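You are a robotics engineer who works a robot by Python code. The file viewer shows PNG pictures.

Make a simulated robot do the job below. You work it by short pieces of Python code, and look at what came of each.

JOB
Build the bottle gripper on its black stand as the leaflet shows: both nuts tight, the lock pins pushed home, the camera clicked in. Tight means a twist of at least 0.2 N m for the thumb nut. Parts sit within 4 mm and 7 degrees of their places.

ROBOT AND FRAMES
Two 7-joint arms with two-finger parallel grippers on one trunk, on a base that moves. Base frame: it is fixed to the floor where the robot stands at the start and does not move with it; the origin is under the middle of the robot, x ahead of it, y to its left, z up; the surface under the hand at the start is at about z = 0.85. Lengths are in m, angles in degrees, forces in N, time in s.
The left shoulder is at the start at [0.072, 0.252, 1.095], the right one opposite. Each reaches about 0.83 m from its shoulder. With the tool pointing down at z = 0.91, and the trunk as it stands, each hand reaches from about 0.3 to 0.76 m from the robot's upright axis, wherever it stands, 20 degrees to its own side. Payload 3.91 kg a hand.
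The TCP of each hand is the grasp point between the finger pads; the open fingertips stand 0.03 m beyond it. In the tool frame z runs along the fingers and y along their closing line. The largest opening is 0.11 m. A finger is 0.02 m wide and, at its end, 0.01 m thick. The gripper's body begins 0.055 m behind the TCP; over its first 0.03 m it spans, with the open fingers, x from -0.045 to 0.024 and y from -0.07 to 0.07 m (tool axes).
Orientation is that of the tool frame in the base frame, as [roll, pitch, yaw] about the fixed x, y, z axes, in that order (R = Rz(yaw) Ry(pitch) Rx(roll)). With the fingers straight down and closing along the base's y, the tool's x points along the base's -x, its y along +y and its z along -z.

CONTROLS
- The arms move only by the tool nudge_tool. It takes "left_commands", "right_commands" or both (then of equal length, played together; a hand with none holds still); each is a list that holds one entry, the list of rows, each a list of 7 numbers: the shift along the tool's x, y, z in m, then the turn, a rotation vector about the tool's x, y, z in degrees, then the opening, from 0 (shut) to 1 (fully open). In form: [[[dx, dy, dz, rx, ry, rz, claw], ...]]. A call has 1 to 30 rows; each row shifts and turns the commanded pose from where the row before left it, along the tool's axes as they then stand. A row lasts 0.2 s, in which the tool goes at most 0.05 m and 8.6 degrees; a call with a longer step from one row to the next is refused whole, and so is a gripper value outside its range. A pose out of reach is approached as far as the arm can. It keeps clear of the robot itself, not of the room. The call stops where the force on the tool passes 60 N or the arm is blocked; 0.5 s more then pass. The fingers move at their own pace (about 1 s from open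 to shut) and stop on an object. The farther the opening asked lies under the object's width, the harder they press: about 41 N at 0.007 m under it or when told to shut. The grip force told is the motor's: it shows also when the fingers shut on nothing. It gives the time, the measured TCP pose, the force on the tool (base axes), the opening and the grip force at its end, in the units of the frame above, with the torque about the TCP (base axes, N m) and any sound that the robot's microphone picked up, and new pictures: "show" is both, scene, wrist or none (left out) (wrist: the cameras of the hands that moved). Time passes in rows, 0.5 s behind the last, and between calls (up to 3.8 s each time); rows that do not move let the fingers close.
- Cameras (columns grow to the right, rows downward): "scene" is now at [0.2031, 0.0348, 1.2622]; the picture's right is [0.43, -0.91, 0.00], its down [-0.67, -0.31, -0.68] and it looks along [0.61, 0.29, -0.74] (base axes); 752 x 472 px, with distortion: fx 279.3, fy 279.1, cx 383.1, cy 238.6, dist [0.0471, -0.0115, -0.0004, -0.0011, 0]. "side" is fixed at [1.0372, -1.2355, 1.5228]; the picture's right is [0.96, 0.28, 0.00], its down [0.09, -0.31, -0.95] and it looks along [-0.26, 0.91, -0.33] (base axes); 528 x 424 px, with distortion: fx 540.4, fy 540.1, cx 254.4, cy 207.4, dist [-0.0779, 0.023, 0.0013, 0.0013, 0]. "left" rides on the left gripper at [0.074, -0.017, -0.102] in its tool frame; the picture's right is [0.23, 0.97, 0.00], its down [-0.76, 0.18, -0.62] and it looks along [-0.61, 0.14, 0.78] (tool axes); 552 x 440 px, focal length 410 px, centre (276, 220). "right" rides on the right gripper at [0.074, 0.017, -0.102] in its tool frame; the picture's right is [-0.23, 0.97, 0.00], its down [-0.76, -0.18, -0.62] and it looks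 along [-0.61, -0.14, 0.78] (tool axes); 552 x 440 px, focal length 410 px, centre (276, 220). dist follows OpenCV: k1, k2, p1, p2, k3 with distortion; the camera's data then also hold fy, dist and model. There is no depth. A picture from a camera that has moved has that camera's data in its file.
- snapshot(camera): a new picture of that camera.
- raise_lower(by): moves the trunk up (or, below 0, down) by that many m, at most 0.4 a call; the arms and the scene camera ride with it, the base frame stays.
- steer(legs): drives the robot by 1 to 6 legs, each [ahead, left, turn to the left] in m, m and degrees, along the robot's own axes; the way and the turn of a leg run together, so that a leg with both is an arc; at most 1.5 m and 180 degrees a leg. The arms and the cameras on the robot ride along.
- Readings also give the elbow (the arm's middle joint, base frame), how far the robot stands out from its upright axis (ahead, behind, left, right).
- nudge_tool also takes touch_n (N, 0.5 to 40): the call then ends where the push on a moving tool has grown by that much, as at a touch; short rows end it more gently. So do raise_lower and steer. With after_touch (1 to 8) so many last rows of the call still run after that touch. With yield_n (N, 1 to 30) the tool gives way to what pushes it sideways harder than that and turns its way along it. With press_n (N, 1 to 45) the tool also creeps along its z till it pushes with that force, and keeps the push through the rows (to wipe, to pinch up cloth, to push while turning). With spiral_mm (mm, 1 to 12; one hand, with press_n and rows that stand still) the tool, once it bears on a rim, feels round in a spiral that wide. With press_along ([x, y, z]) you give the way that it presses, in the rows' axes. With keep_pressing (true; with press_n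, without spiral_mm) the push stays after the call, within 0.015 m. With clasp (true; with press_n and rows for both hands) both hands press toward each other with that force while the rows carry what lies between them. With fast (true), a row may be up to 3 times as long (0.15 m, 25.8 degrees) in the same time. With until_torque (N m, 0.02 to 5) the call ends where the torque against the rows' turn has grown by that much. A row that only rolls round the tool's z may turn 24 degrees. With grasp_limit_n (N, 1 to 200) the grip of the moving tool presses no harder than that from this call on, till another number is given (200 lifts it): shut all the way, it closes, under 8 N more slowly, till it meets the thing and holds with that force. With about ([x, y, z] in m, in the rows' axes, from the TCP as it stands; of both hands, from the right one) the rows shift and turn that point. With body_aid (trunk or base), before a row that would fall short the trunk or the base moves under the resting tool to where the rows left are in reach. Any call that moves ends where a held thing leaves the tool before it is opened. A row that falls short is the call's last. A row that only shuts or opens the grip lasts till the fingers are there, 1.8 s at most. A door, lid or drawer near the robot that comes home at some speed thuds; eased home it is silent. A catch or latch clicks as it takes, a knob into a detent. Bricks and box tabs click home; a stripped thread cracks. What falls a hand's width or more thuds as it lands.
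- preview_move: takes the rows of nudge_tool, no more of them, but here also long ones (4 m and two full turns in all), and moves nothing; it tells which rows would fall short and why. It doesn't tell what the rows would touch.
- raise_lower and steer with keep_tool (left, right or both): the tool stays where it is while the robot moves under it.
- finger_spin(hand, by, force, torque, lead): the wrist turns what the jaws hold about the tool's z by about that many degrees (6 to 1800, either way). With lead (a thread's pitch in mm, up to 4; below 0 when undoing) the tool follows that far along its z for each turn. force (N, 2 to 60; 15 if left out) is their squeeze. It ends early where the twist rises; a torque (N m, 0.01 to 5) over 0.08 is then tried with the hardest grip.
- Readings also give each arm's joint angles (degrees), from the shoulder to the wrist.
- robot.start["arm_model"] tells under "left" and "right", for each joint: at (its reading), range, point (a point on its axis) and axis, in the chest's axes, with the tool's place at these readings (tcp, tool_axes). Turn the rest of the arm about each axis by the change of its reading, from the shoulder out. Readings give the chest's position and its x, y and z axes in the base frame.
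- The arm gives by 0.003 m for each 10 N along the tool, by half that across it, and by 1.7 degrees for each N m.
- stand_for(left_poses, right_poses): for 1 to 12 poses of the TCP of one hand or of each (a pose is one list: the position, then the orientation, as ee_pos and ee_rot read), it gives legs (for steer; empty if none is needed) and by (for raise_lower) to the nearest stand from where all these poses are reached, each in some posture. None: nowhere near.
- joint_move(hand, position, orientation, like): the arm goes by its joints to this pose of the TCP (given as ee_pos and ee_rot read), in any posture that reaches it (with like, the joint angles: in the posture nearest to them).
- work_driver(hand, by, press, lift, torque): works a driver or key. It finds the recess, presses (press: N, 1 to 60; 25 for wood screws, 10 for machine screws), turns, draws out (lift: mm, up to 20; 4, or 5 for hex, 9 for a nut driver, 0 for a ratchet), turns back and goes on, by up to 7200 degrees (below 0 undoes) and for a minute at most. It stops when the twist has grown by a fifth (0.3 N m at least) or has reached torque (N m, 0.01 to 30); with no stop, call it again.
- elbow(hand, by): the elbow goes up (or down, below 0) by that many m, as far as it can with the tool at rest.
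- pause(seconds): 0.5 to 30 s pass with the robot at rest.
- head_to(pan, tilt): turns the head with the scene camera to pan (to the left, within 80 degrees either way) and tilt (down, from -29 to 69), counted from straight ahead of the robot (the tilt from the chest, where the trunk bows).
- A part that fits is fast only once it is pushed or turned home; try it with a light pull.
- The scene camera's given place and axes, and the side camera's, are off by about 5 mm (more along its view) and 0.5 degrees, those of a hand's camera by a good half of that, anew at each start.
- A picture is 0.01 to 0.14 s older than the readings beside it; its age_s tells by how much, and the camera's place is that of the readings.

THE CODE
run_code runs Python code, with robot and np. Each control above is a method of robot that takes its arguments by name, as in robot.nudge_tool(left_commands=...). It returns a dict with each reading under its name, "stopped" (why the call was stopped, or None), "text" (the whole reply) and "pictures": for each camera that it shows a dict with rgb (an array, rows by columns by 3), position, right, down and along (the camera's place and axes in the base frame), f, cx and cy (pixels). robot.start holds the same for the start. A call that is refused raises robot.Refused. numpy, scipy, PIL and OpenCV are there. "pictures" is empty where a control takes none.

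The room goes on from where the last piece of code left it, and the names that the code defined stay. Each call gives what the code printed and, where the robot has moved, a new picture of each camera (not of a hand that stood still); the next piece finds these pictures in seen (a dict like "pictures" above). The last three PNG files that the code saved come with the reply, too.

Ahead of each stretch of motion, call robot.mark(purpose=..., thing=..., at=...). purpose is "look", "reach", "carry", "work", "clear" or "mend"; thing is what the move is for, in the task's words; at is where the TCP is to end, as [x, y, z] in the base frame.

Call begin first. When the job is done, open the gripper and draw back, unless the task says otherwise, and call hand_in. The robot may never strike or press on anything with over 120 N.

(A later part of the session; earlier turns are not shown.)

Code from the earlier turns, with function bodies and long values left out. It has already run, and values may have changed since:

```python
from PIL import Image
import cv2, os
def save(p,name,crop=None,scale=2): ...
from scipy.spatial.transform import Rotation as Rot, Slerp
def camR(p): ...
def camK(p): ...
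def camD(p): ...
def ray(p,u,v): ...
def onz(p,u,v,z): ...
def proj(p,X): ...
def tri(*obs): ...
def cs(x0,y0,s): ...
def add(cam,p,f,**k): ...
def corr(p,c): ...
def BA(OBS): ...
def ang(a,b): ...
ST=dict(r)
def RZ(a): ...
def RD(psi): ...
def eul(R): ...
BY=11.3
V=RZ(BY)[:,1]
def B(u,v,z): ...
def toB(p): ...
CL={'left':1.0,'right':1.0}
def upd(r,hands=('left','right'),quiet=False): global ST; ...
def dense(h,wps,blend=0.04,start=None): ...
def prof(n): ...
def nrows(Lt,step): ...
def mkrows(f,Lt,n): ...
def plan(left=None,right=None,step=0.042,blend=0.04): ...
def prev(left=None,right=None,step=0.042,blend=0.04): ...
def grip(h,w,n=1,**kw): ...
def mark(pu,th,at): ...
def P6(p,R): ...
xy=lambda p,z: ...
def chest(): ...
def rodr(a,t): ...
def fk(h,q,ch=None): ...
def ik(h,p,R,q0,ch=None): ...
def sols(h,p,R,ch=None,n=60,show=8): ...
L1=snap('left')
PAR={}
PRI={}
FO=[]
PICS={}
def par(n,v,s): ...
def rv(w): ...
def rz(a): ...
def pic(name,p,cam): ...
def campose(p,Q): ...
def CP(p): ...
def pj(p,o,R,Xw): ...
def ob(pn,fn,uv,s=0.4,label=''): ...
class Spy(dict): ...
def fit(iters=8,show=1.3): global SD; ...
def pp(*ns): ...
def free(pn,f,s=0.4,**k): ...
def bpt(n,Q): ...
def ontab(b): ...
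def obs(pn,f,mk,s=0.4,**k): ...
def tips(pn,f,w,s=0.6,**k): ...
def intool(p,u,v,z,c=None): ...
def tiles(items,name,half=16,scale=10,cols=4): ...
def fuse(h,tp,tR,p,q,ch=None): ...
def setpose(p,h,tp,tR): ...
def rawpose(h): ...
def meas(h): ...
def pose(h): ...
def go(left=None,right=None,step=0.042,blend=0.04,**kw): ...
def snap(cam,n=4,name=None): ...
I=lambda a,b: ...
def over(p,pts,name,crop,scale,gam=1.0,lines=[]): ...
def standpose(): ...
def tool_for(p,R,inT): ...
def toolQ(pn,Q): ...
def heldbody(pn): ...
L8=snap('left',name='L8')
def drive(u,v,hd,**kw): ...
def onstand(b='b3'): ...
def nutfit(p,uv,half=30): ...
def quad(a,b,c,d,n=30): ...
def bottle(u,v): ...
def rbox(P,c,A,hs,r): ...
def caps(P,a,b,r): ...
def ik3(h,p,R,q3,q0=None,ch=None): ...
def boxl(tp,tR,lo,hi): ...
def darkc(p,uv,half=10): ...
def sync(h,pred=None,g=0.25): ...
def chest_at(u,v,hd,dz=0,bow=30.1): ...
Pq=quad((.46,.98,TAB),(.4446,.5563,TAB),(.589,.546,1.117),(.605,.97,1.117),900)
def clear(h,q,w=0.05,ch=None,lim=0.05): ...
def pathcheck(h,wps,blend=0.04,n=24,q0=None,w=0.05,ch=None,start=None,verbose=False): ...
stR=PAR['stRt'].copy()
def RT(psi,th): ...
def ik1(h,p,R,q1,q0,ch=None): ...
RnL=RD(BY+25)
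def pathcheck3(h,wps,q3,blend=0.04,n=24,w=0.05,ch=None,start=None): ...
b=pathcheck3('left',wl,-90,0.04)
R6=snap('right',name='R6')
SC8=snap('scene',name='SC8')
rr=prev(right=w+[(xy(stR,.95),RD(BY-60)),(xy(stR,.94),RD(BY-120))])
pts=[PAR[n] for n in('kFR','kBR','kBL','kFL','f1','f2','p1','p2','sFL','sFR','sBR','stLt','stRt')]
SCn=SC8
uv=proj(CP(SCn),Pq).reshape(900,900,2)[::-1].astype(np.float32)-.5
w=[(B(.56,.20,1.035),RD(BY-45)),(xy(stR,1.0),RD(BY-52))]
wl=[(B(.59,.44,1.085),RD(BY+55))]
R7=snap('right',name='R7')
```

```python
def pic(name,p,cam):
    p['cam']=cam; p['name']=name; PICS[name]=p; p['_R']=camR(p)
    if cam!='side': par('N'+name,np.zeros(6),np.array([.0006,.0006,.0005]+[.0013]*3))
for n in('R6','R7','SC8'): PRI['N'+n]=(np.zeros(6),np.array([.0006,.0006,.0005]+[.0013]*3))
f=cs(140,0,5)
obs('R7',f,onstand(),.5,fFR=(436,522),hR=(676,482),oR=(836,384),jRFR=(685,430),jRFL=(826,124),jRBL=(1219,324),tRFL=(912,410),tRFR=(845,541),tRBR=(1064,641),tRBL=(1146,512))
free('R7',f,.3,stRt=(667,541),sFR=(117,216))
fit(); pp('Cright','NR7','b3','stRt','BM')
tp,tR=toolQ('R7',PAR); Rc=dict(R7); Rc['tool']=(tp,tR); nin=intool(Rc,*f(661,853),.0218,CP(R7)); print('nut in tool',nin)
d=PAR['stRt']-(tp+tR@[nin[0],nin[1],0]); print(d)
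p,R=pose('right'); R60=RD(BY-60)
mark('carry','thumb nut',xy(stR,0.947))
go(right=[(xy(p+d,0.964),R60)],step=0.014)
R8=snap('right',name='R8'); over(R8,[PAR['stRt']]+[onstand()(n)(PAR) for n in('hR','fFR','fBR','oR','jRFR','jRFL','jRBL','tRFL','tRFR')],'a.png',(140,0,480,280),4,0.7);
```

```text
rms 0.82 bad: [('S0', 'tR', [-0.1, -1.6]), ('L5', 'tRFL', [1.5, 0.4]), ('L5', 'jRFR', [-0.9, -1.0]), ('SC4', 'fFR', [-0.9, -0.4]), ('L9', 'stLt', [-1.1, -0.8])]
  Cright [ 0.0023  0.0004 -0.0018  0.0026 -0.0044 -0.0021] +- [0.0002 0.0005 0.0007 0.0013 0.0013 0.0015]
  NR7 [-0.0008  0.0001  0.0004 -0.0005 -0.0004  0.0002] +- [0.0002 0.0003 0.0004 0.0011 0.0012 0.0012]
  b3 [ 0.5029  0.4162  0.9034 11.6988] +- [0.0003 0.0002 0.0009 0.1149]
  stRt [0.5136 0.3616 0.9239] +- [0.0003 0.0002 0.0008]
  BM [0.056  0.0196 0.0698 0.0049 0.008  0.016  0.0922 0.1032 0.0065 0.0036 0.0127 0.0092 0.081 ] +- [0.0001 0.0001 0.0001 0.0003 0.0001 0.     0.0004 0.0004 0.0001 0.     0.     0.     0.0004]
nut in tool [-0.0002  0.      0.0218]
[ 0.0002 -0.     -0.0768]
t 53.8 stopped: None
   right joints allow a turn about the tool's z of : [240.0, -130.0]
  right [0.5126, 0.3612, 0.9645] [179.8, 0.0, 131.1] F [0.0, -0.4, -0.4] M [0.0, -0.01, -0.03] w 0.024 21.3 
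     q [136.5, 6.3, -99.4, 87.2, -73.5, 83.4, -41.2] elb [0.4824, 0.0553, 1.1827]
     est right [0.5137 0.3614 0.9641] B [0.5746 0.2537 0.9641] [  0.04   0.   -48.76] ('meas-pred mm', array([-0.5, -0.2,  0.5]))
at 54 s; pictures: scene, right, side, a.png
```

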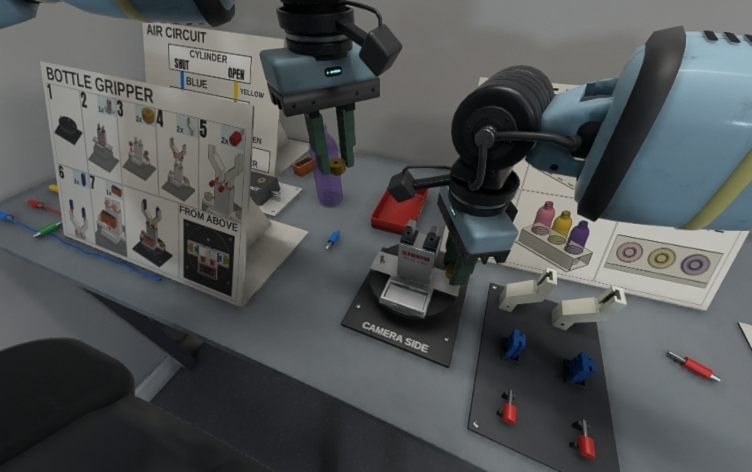

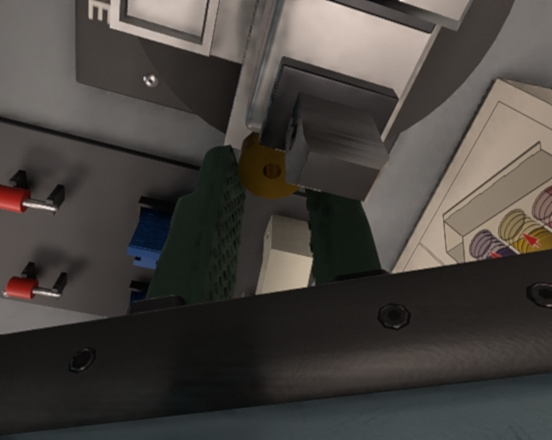

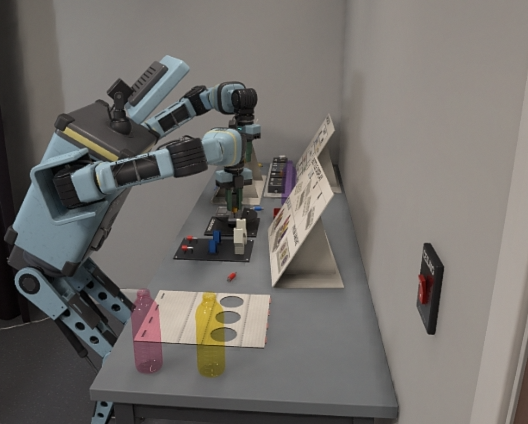

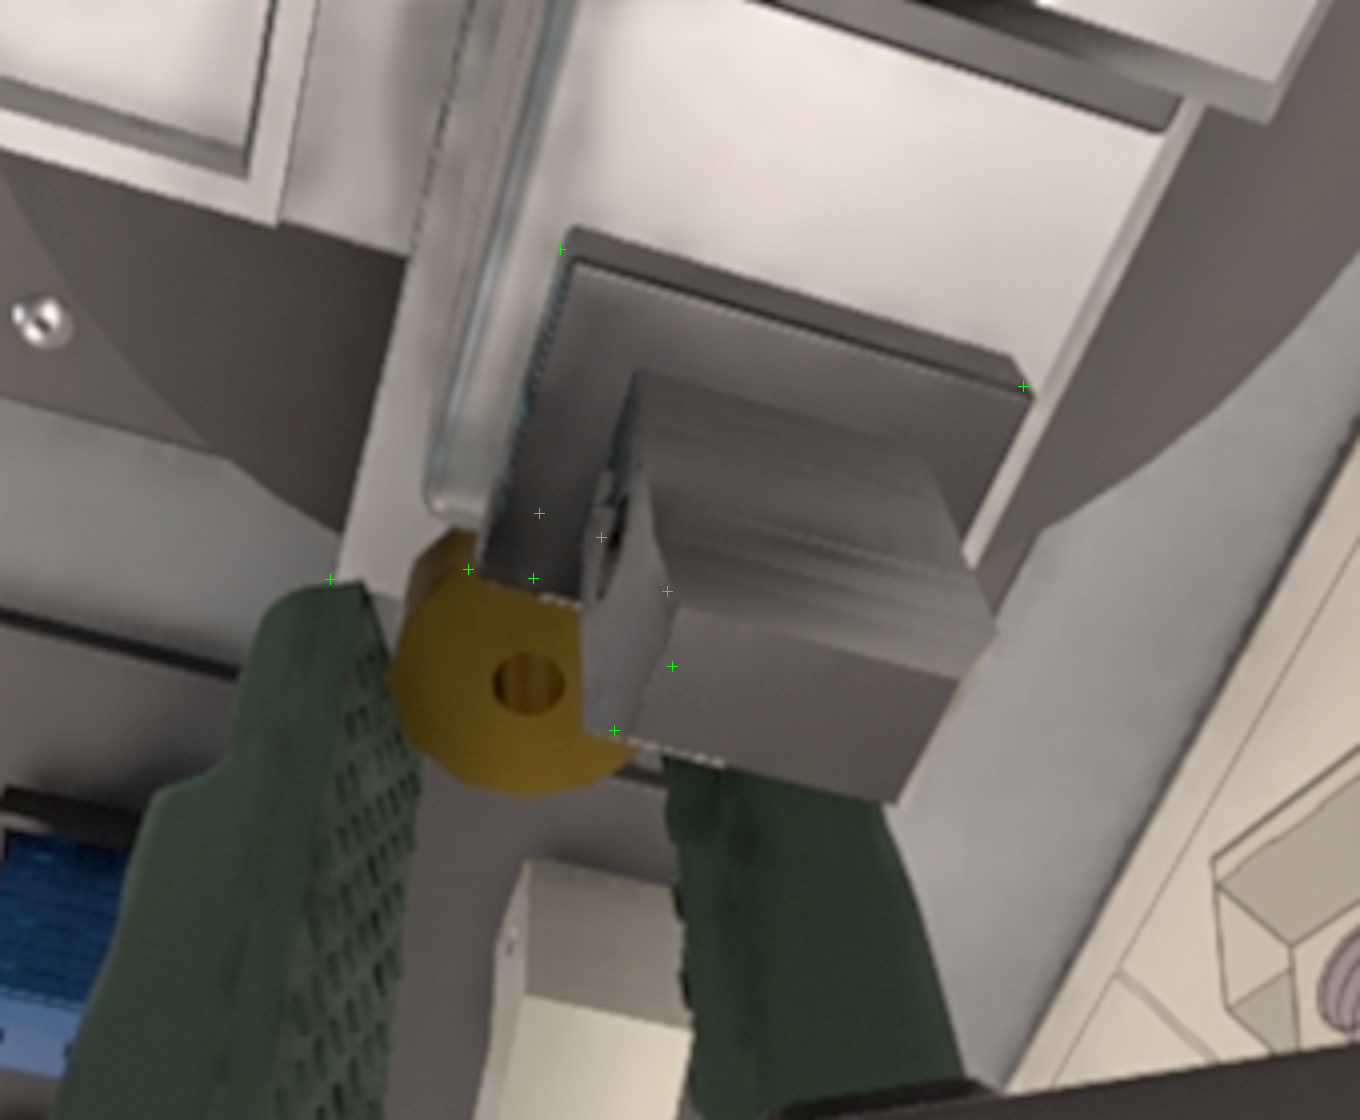

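```python
f=cs(140,0,4)
obs('R8',f,onstand(),.5,jRFR=(479,577),jRFL=(573,261),jRBL=(1032,397),tRFL=(678,604),tRFR=(629,741),tRBR=(896,803),tRBL=(958,679))
free('R8',f,.3,sFR=(43,322))
fit(); pp('Cright','NR8','stRt')
tp,tR=toolQ('R8',PAR); d=PAR['stRt']-(tp+tR@[nin[0],nin[1],0.034]); print(d)
p,R=pose('right')
r=go(right=[(xy(p+d,0.961),R),(xy(p+d,0.941),R)],step=0.003,blend=0.001,touch_n=4)
R9=snap('right',name='R9'); SC9=snap('scene'); S9=snap('side')
save(R9,'a.png',(140,40,420,260),4); save(SC9,'b.png',(400,220,500,320),10); save(S9,'c.png',(200,165,270,235),12)
```

```text
rms 0.82 bad: [('S0', 'tR', [-0.0, -1.6]), ('L5', 'tRFL', [1.3, 0.4]), ('L5', 'jRFR', [-1.0, -1.0]), ('SC4', 'fFR', [-0.9, -0.4]), ('L9', 'stLt', [-1.0, -0.8])]
  Cright [ 0.0024  0.0003 -0.0019  0.002  -0.0045 -0.0022] +- [0.0002 0.0005 0.0007 0.0013 0.0012 0.0014]
  NR8 [-0.0007  0.0002  0.0001 -0.001   0.      0.0002] +- [0.0002 0.0003 0.0003 0.0011 0.0011 0.0012]
  stRt [0.5137 0.3616 0.9239] +- [0.0003 0.0002 0.0008]
[ 0.0009  0.0002 -0.0068]
t 55.2 stopped: stopped in row 5 (right hand): the force on the tool changed by as much as was asked; the commanded pose now lies on the row's line, as far along as the tool got
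   right joints allow a turn about the tool's z of : [240.0, -130.0]
   stopped in row 5 (right hand) : the force on the tool changed by as much as was asked; the commanded pose now lies on the row's line, as far along as the tool got
  right [0.5151, 0.3618, 0.9618] [179.8, 0.0, 131.1] F [-0.4, -0.8, 0.8] M [0.0, -0.05, -0.01] w 0.024 21.8 
     q [136.0, 6.3, -99.6, 87.0, -73.9, 83.2, -41.5] elb [0.4835, 0.0539, 1.1787]
     est right [0.515  0.3615 0.9614] B [0.5758 0.2535 0.9614] [  0.11  -0.02 -48.91]
at 55 s; pictures: scene, right, side, a.png, b.png, c.png
```

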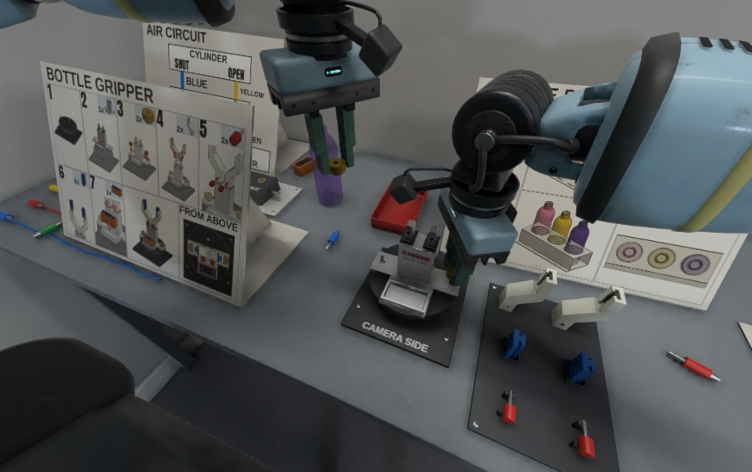

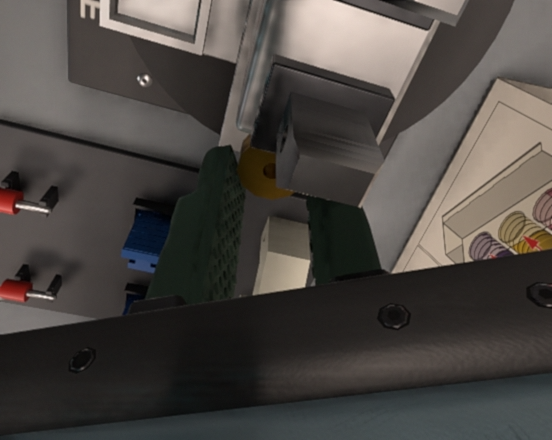

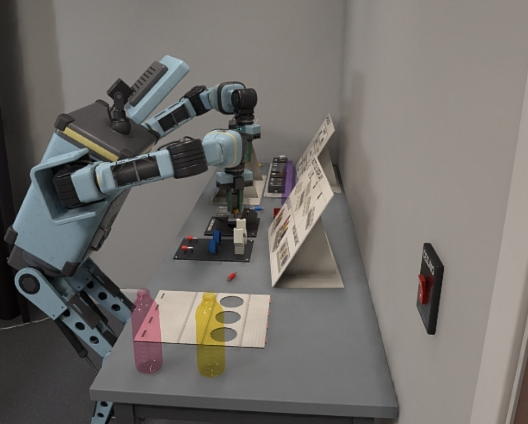

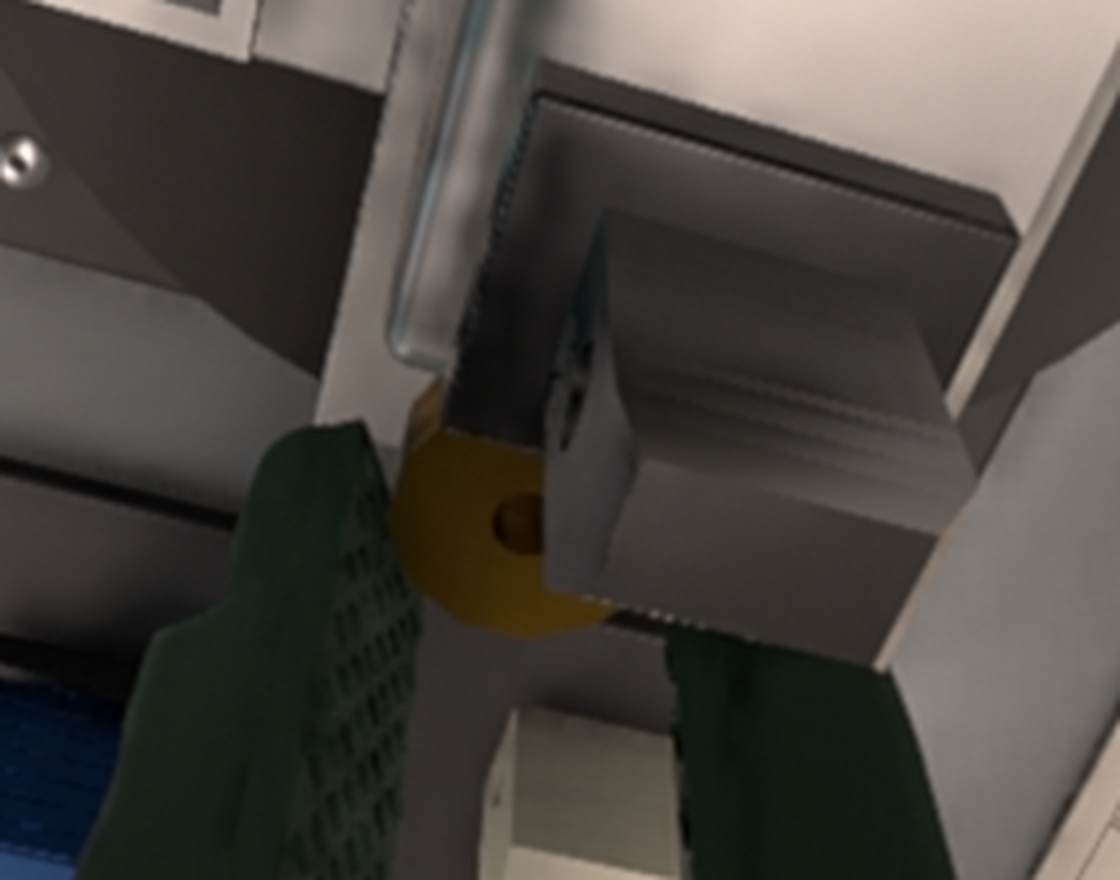

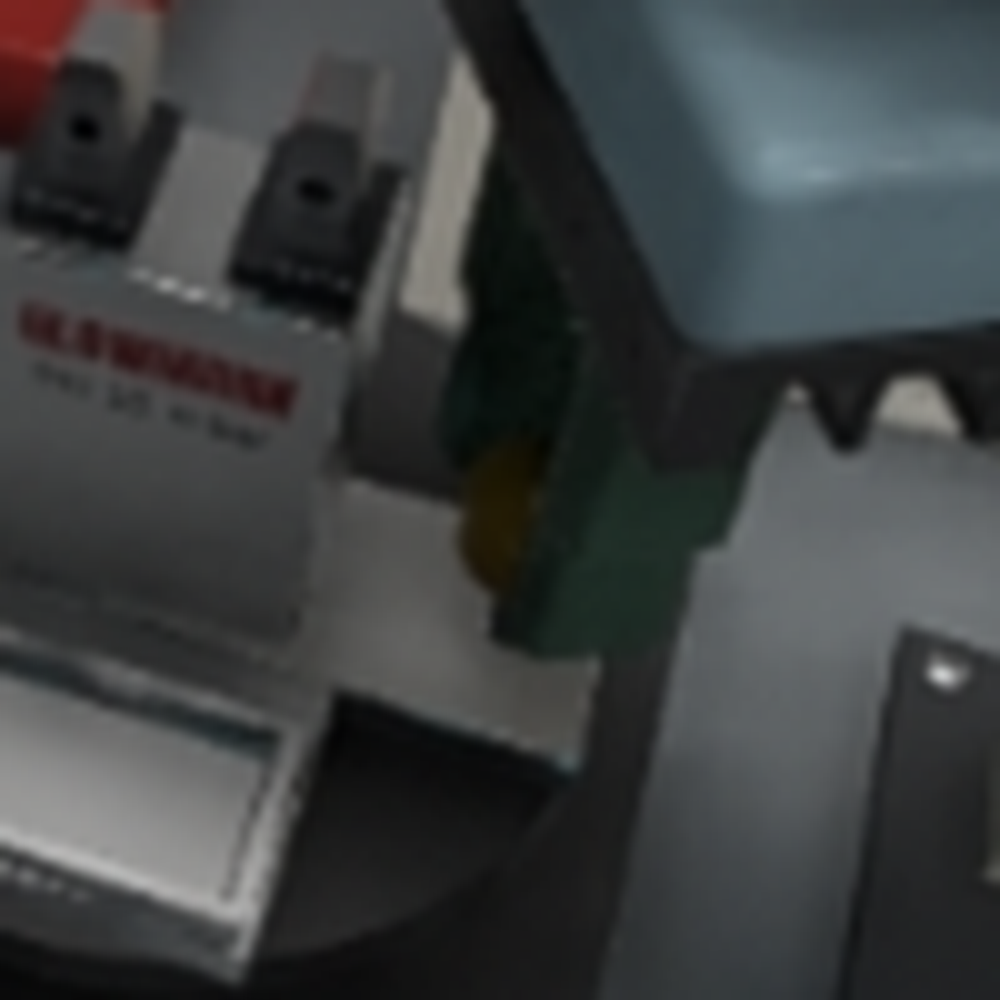

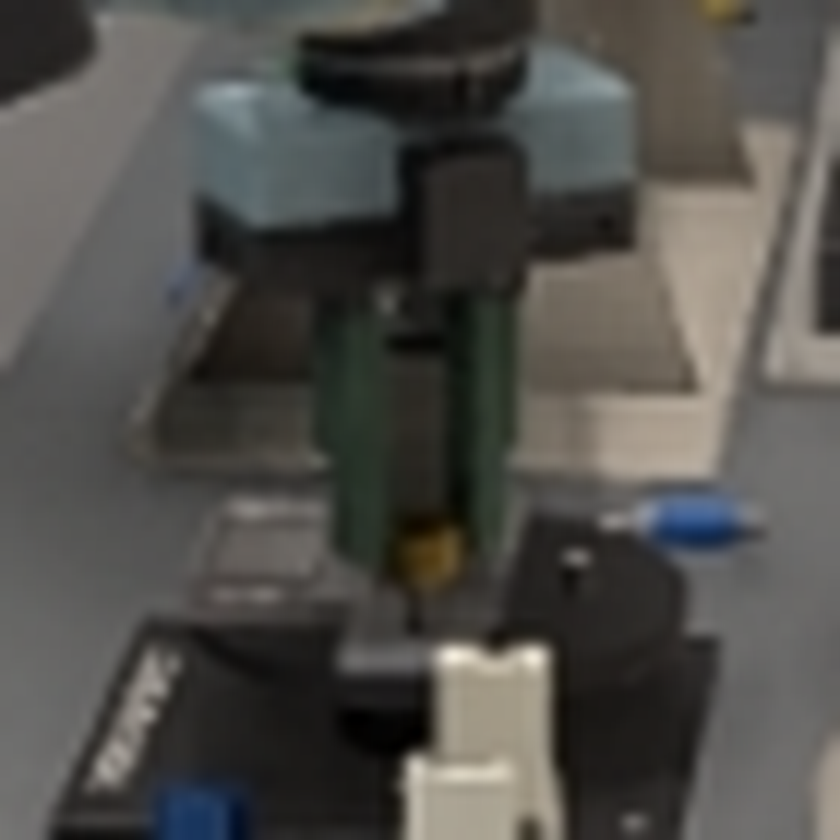

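```python
f=cs(140,40,4)
obs('R9',f,onstand(),.5,jRFR=(441,427),jRFL=(538,96),jRBL=(1018,239),tRFL=(640,459),tRFR=(594,602),tRBR=(874,667),tRBL=(936,537))
free('R9',f,.3,sFR=(17,161))
fit(); pp('NR9','stRt')
tp,tR=toolQ('R9',PAR); d=PAR['stRt']-(tp+tR@[nin[0],nin[1],0.034]); print(tp,d,toB(d))
print(r['text'])
save(L8,'a.png',(115,58,165,108),16); save(L8,'b.png',(368,115,418,165),16); save(L1,'c.png',(385,115,425,155),20)
```

```text
rms 0.83 bad: [('S0', 'tR', [-0.0, -1.6]), ('L5', 'jRFR', [-1.0, -1.0]), ('SC4', 'fFR', [-0.9, -0.4]), ('L9', 'stLt', [-1.0, -0.8])]
  NR9 [-0.0001 -0.0003 -0.0003 -0.     -0.0008  0.0003] +- [0.0002 0.0003 0.0003 0.001  0.001  0.0012]
  stRt [0.5137 0.3616 0.9238] +- [0.0003 0.0002 0.0008]
[0.5149 0.3612 0.9611] [-0.0014  0.0005 -0.0033] [-0.0013  0.0008 -0.0033]
time: 55.2
left_ee_pos: [0.4919, 0.5479, 1.0839]
left_ee_rot: [180.0, -0.1, -113.8]
left_ft_force: [-0.7, 0.7, -1.1]
left_moment: [-0.01, 0.01, 0.02]
left_grip_width: 0.0239
left_finger_force: 22.9
left_joint angles: [153.7, 42.1, -104.3, 98.2, 115.5, -95.2, 109.3]
left_elbow: [0.2509, 0.7392, 1.2327]
right_ee_pos: [0.5151, 0.3618, 0.9618]
right_ee_rot: [179.8, 0.0, 131.1]
right_ft_force: [-0.4, -0.8, 0.8]
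right_moment: [0.0, -0.05, -0.01]
right_grip_width: 0.024
right_finger_force: 21.8
right_joint angles: [136.0, 6.3, -99.6, 87.0, -73.9, 83.2, -41.5]
right_elbow: [0.4835, 0.0539, 1.1787]
right joints allow a turn about the tool's z of: [240.0, -130.0]
trunk travel left (down, up): [-0.357, 0.157]
robot x, y, heading: [0.0451, 0.2322, 11.2]
stands out: [0.558, 0.305, 0.527, 0.321]
chest position: [0.0998, 0.244, 1.1028]
chest axes: [[0.8473, 0.1673, -0.5041], [-0.1937, 0.9811, 0.0], [0.4946, 0.0976, 0.8636]]
head pan, tilt: [22.0, 45.1]
stopped in row 5 (right hand): the force on the tool changed by as much as was asked; the commanded pose now lies on the row's line, as far along as the tool got
at 55 s; pictures: a.png, b.png, c.png
```

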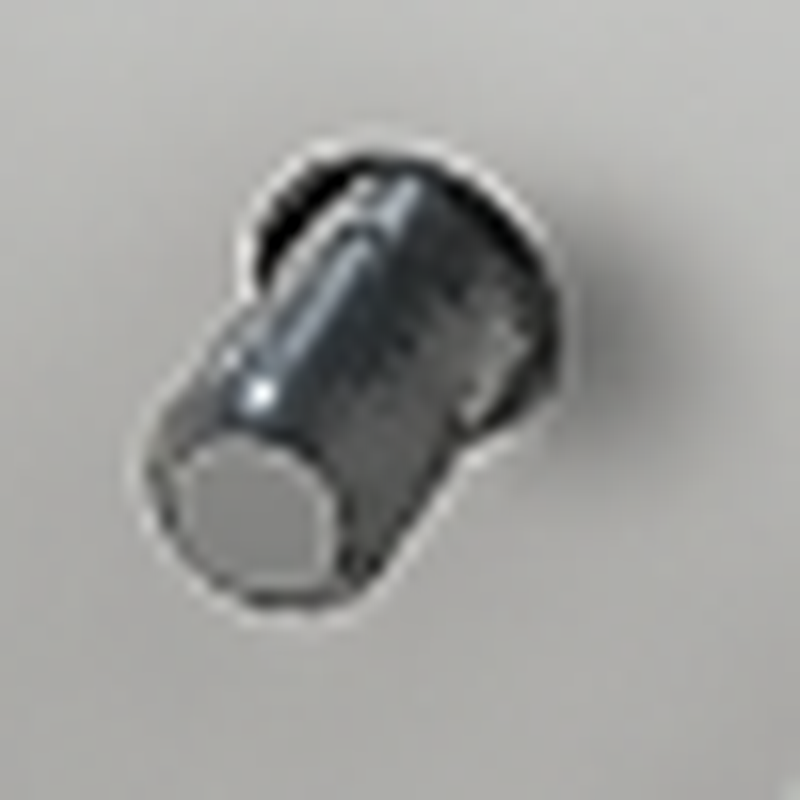

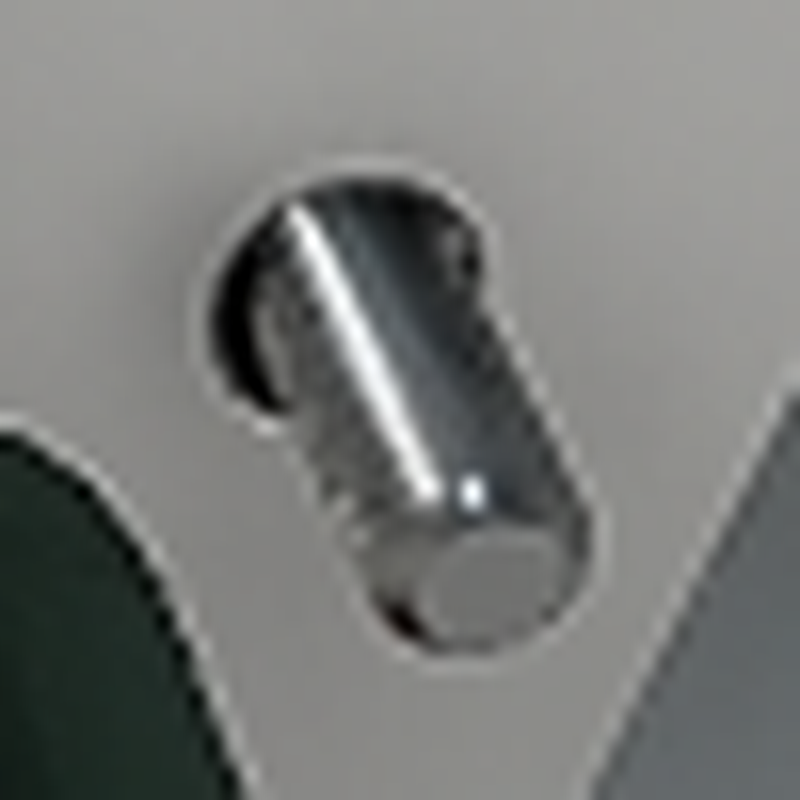

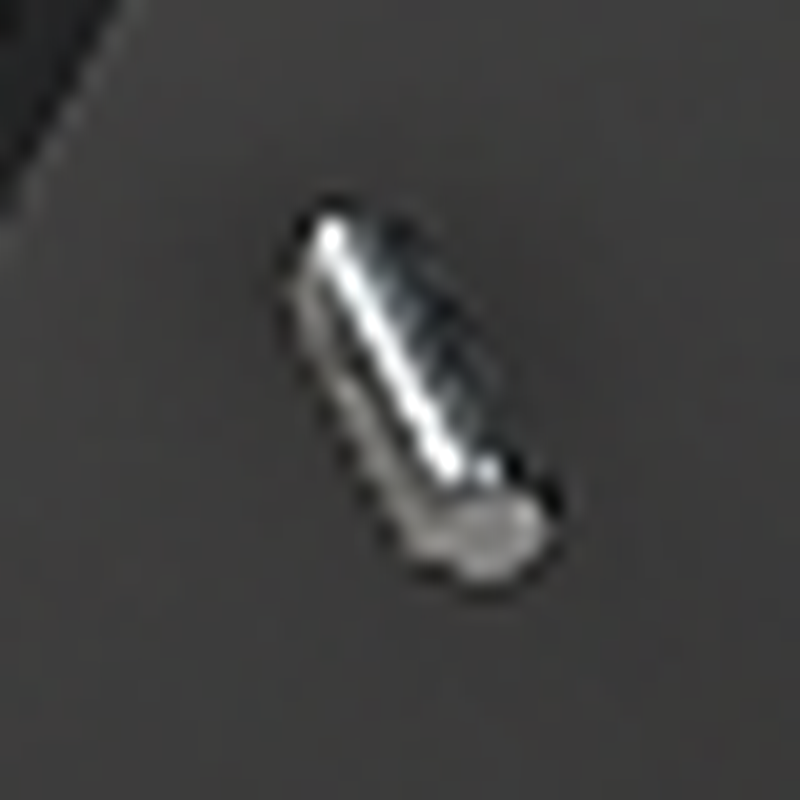

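```python
def track(pn,nn,win=15,s=0.4,labels=None):
    a,b=PICS[pn],PICS[nn]; os_=[o for o in FO if o[0]==pn and not o[4].startswith('tip') and (labels is None or o[4] in labels)]
    p0=np.float32([o[2]-.5 for o in os_]); pr=np.float32([pj(b,*campose(b,PAR),o[1](PAR))-.5 for o in os_])
    g=lambda p:(255*(cv2.cvtColor(p['rgb'],cv2.COLOR_RGB2GRAY)/255.)**.7).astype(np.uint8)
    p1,st,er=cv2.calcOpticalFlowPyrLK(g(a),g(b),p0,pr.copy(),winSize=(win,win),maxLevel=1,flags=cv2.OPTFLOW_USE_INITIAL_FLOW)
    for o,u,ok,q in zip(os_,p1,st[:,0],pr):
        if ok and np.linalg.norm(u-q)<12 and 5<u[0]<547 and 5<u[1]<435: ob(nn,o[1],u+.5,s,o[4])
p,R=pose('right')
go(right=[(xy(p+d,0.9593),R)],step=0.003)
R10=snap('right',name='R10'); track('R9','R10'); fit(4)
tp,tR=toolQ('R10',PAR); d=PAR['stRt']-(tp+tR@[nin[0],nin[1],0.034]); print(tp,d)
def still(h,n=3,**kw):
    r=upd(robot.nudge_tool(**{h+'_commands':[[[0,0,0,0,0,0,CL[h]]]*n]},**kw),[h]); sync(h); return r
if np.linalg.norm(d[:2])<0.0012:
    r=still('right',5,press_n=6,spiral_mm=2.5); print(r['text'].split('head pan')[1])
```

```text
t 55.7 stopped: None
   right joints allow a turn about the tool's z of : [240.0, -130.0]
  right [0.5128, 0.3621, 0.9593] [179.7, 0.1, 131.1] F [0.5, -0.5, -1.2] M [-0.04, -0.04, -0.02] w 0.024 21.7 
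     q [136.0, 6.1, -99.8, 87.4, -74.2, 82.9, -41.0] elb [0.4821, 0.0546, 1.179]
     est right [0.5135 0.3619 0.9591] B [0.5744 0.2543 0.9591] [  0.15  -0.05 -48.91] ('meas-pred mm', array([-0.3, -0.3, -0.8]))
rms 1.32 bad: [('S0', 'tR', [-0.1, -1.7]), ('L5', 'tRFL', [1.3, 0.5]), ('L5', 'jRFR', [-0.9, -1.0]), ('SC4', 'fFR', [-0.9, -0.4]), ('L9', 'stLt', [-1.0, -0.8]), ('R10', 'jRFR', [-1.3, 8.4]), ('R10', 'tRBR', [0.6, -4.1])]
[0.5129 0.3618 0.9587] [ 0.0006 -0.0002 -0.0009]
t 62.6 stopped: stopped in row 5 (right hand): it sank and bears again, or is held from two sides; the commanded pose is now the measured one
   left_mean force : [0.01, -0.06, -0.49]
   right_mean force : [1.69, -0.53, 4.46]
   right joints allow a turn about the tool's z of : [240.0, -130.0]
   the right tool went since the first touch : [0.0001, -0.0003, -0.0004]
   stopped in row 5 (right hand) : it sank and bears again, or is held from two sides; the commanded pose is now the measured one
  right [0.5131, 0.3621, 0.9494] [179.4, -0.5, 131.1] F [0.1, 2.1, -0.5] M [0.07, -0.03, 0.01] w 0.024 21.9 
     q [134.6, 6.7, -99.8, 88.0, -75.4, 81.9, -40.9] elb [0.4867, 0.0522, 1.1682]
     est right [0.5139 0.3619 0.9493] B [0.5748 0.2541 0.9493] [  0.54   0.53 -48.81] 
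, tilt: [22.0, 45.1]
stopped in row 5 (right hand): it sank and bears again, or is held from two sides; the commanded pose is now the measured one
at 63 s; pictures: scene, right, side
```

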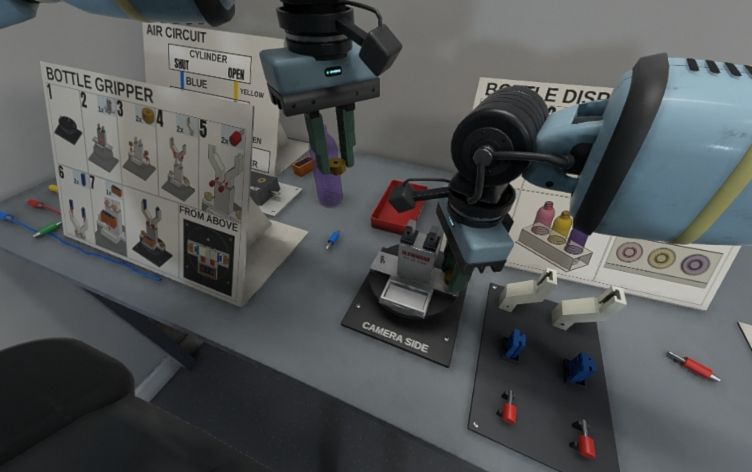

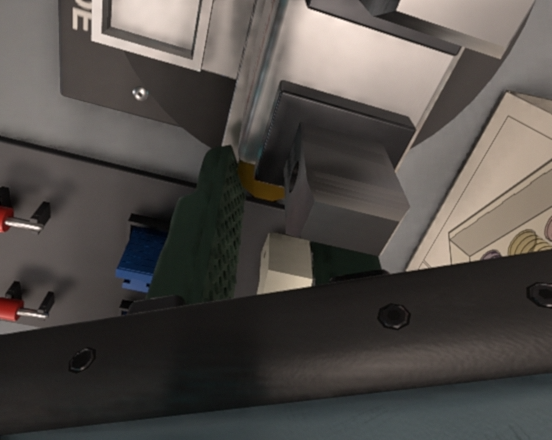

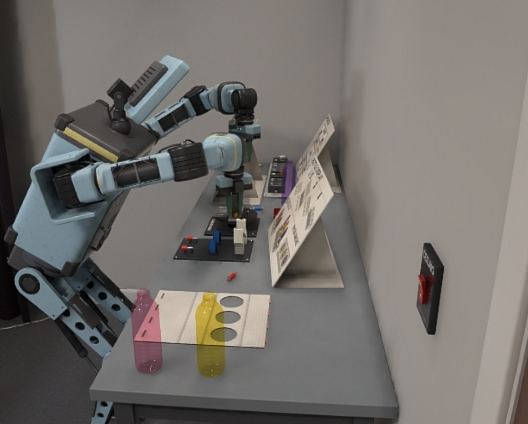

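```python
FO[:]=[o for o in FO if not(o[0]=='R10' and o[4] in('jRFR','tRBR'))]
mark('work','thumb nut',xy(stR,0.9425))
def torow(a,b,g): return [float(x) for x in (*(a[1].T@(b[0]-a[0])),*np.degrees(Rot.from_matrix(a[1].T@b[1]).as_rotvec()),g)]
AX=np.array([0.5138,0.3617,0.9491])
p,R=pose('right'); OPN=0.0315/.11; SHT=0.0222/.11
rows=[torow((p,R),(AX,RD(BY-66)),0.0)]+[[0,0,.00015,0,0,18,0.0]]*3
r=upd(robot.nudge_tool(right_commands=[rows],until_torque=0.15),['right']); sync('right',(AX-[0,0,.00045],RD(BY-120)))
Ra=snap('right'); Sa=snap('side',6); SCa=snap('scene',6)
if not r['stopped']:
    rows=[[0,0,0,0,0,0,OPN]]+[[0,0,-.0001,0,0,-20,OPN]]*3
    r=upd(robot.nudge_tool(right_commands=[rows],grasp_limit_n=200),['right']); CL['right']=OPN; sync('right',(AX-[0,0,.00015],RD(BY-60)))
Rb=snap('right'); Sb=snap('side',6); SCb=snap('scene',6)
save(Ra,'a.png',None,2); save(SCb,'b.png',(400,220,500,320),10); save(Sb,'c.png',(200,165,270,235),12)
```

```text
t 63.9 stopped: None
   right joints allow a turn about the tool's z of : [180.0, -190.0]
  right [0.5134, 0.3624, 0.9492] [179.9, -0.2, 71.2] F [1.5, 4.5, 0.1] M [0.07, 0.08, 0.0] w 0.024 21.0 
     q [137.9, 5.6, -104.1, 87.6, -71.7, 78.9, 18.0] elb [0.482, 0.061, 1.1862]
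     est right [0.5137 0.3619 0.9487] B [0.5747 0.2542 0.9487] [   0.03    0.03 -108.72] ('meas-pred mm', array([-0.3,  0.6,  0.1]))
t 66.0 stopped: None
   right joints allow a turn about the tool's z of : [240.0, -130.0]
  right [0.5142, 0.3611, 0.9489] [179.8, -0.1, 131.4] F [-0.4, -0.9, -0.6] M [-0.02, 0.0, -0.02] w 0.0307 0.1 
     q [134.6, 6.4, -99.4, 87.5, -75.5, 82.8, -41.2] elb [0.4878, 0.0545, 1.1661]
     est right [0.5139 0.3614 0.949 ] B [0.5748 0.2537 0.949 ] [  0.04   0.03 -48.66] ('meas-pred mm', array([ 0.4, -1.2,  0.1]))
at 66 s; pictures: scene, right, side, a.png, b.png, c.png
```

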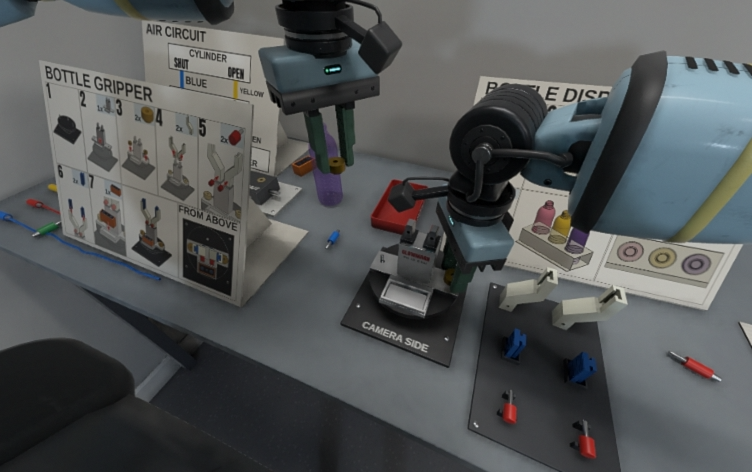

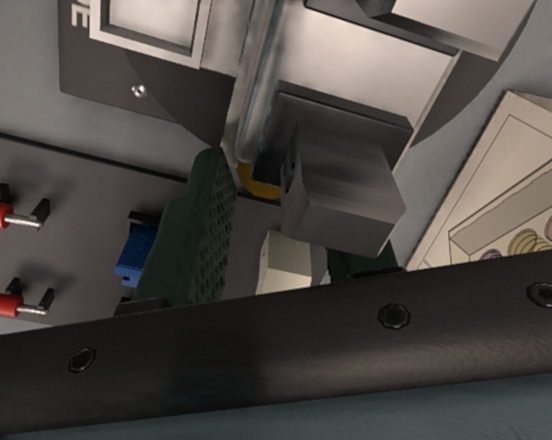

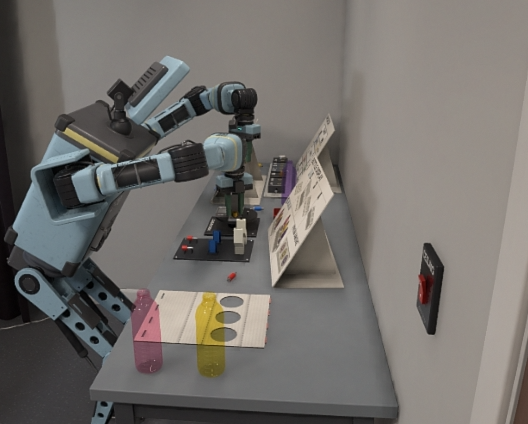

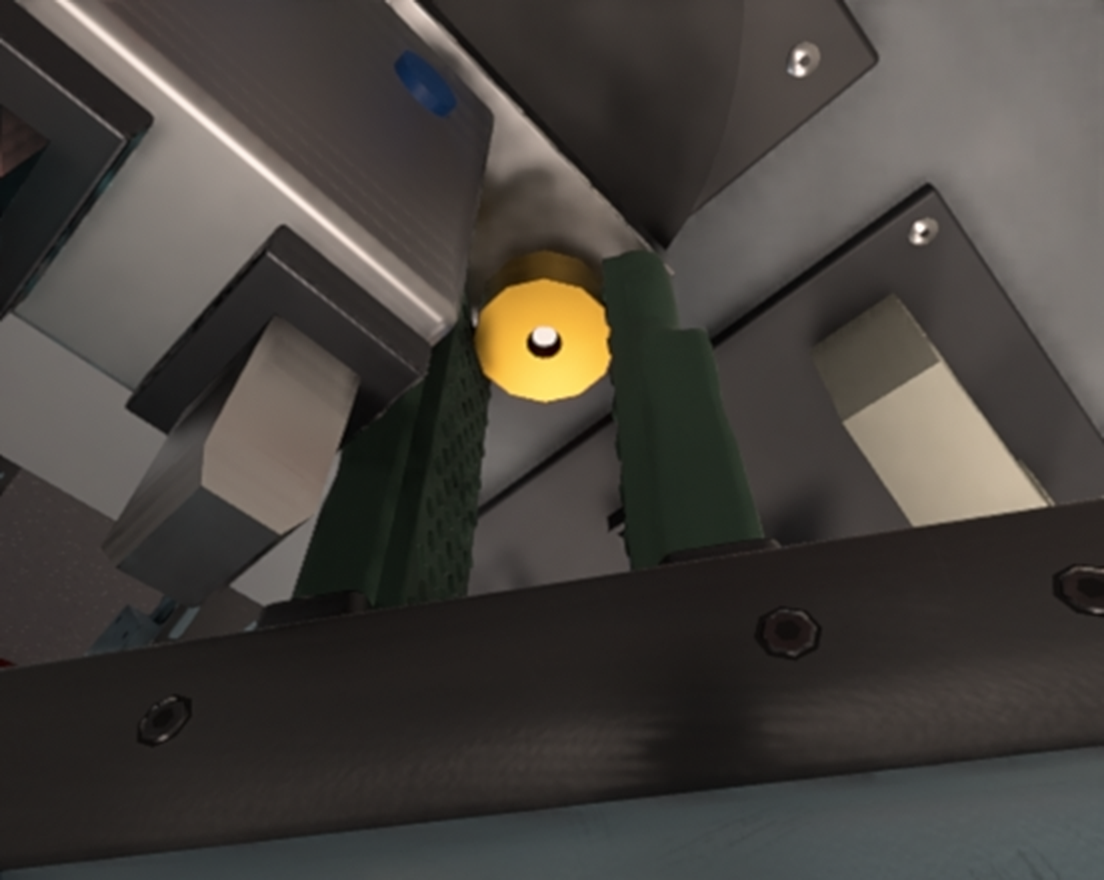

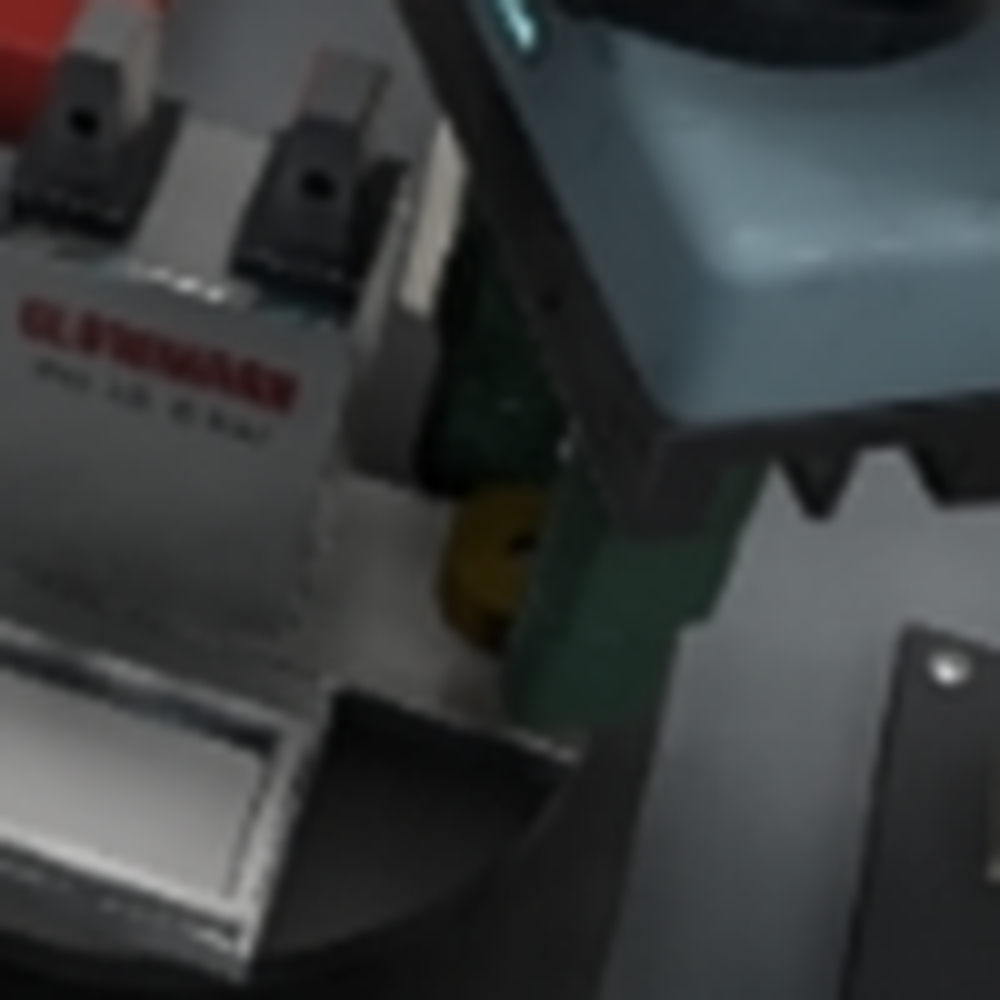

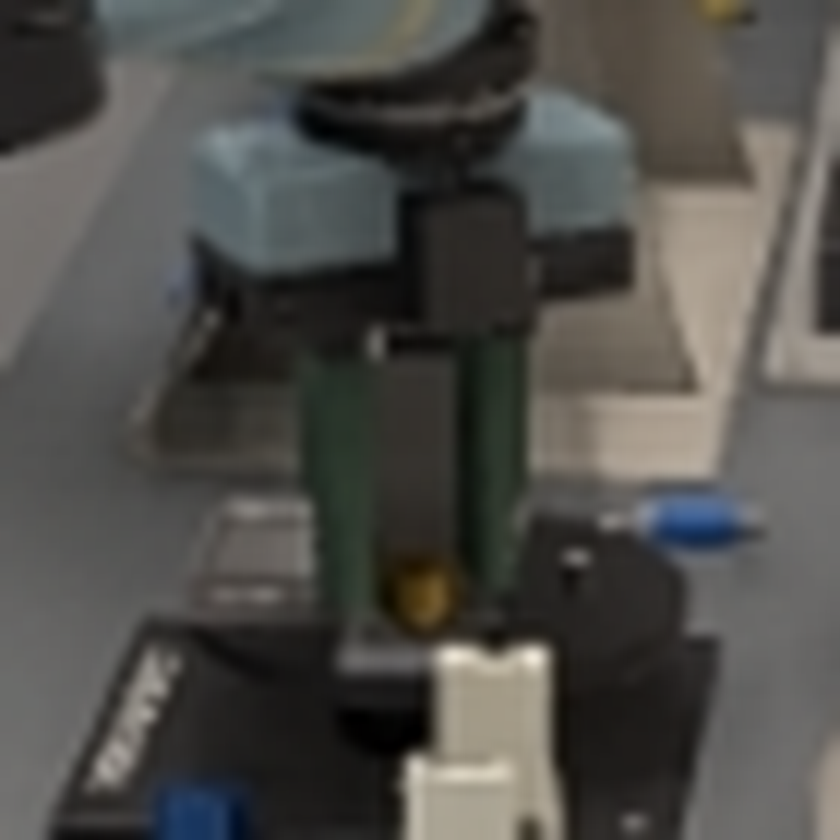

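```python
def strokes(h,n,pitch=0.001,first_open=True,tq=0.15,sht=None,adj=(0,0,0)):
    sht=SHT if sht is None else sht; rows=[]; dz=pitch/18
    for i in range(n):
        if i or first_open: rows+=[[0,0,0,0,0,0,OPN]]+[[0,0,0,0,0,-20,OPN] for k in range(3)]
        rows+=[[0,0,0,0,0,0,sht]]+[[0,0,dz,0,0,20,sht] for k in range(3)]
    p,R=pose(h); a=R.T@np.array(adj,float); rows[1][:3]=[float(x) for x in np.array(rows[1][:3])+a]
    for row in rows: p=p+R@row[:3]; R=R@rz(row[5])
    r=upd(robot.nudge_tool(**{h+'_commands':[rows]},until_torque=tq),[h]); CL[h]=sht; sync(h,None if r['stopped'] else (p,R),g=0.0); return r
TL_=[(Ra,272,168)]
r=strokes('right',4,first_open=False,adj=(0,.0003,0)); TL_.append((snap('right'),272,168))
if not r['stopped']: r=strokes('right',3); TL_.append((snap('right'),272,168))
tiles(TL_,'a.png',half=45,scale=5,cols=3)
```

```text
t 74.5 stopped: None
   right joints allow a turn about the tool's z of : [180.0, -190.0]
  right [0.5131, 0.362, 0.9483] [180.0, 0.0, 71.1] F [2.1, 1.9, 0.6] M [0.03, -0.05, 0.05] w 0.0229 3.6 
     q [137.3, 5.7, -103.3, 87.6, -72.5, 79.6, 18.5] elb [0.4813, 0.0574, 1.1833]
     est right [0.5139 0.3617 0.9483] B [0.5748 0.254  0.9483] [  -0.      0.05 -108.66] ('meas-pred mm', array([-0.5, -0.5, -0.2]))
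t 81.7 stopped: None
   right joints allow a turn about the tool's z of : [180.0, -190.0]
  right [0.513, 0.3607, 0.9475] [-179.9, -0.1, 71.1] F [-0.8, -0.6, -0.1] M [0.01, -0.01, 0.06] w 0.0244 8.9 
     q [137.4, 5.7, -103.7, 87.6, -72.1, 79.3, 18.2] elb [0.4813, 0.0574, 1.1833]
     est right [0.5139 0.3617 0.9478] B [0.5748 0.254  0.9478] [  -0.      0.05 -108.66] ('meas-pred mm', array([-0.4, -1.3, -0.5]))
at 82 s; pictures: scene, right, side, a.png
```

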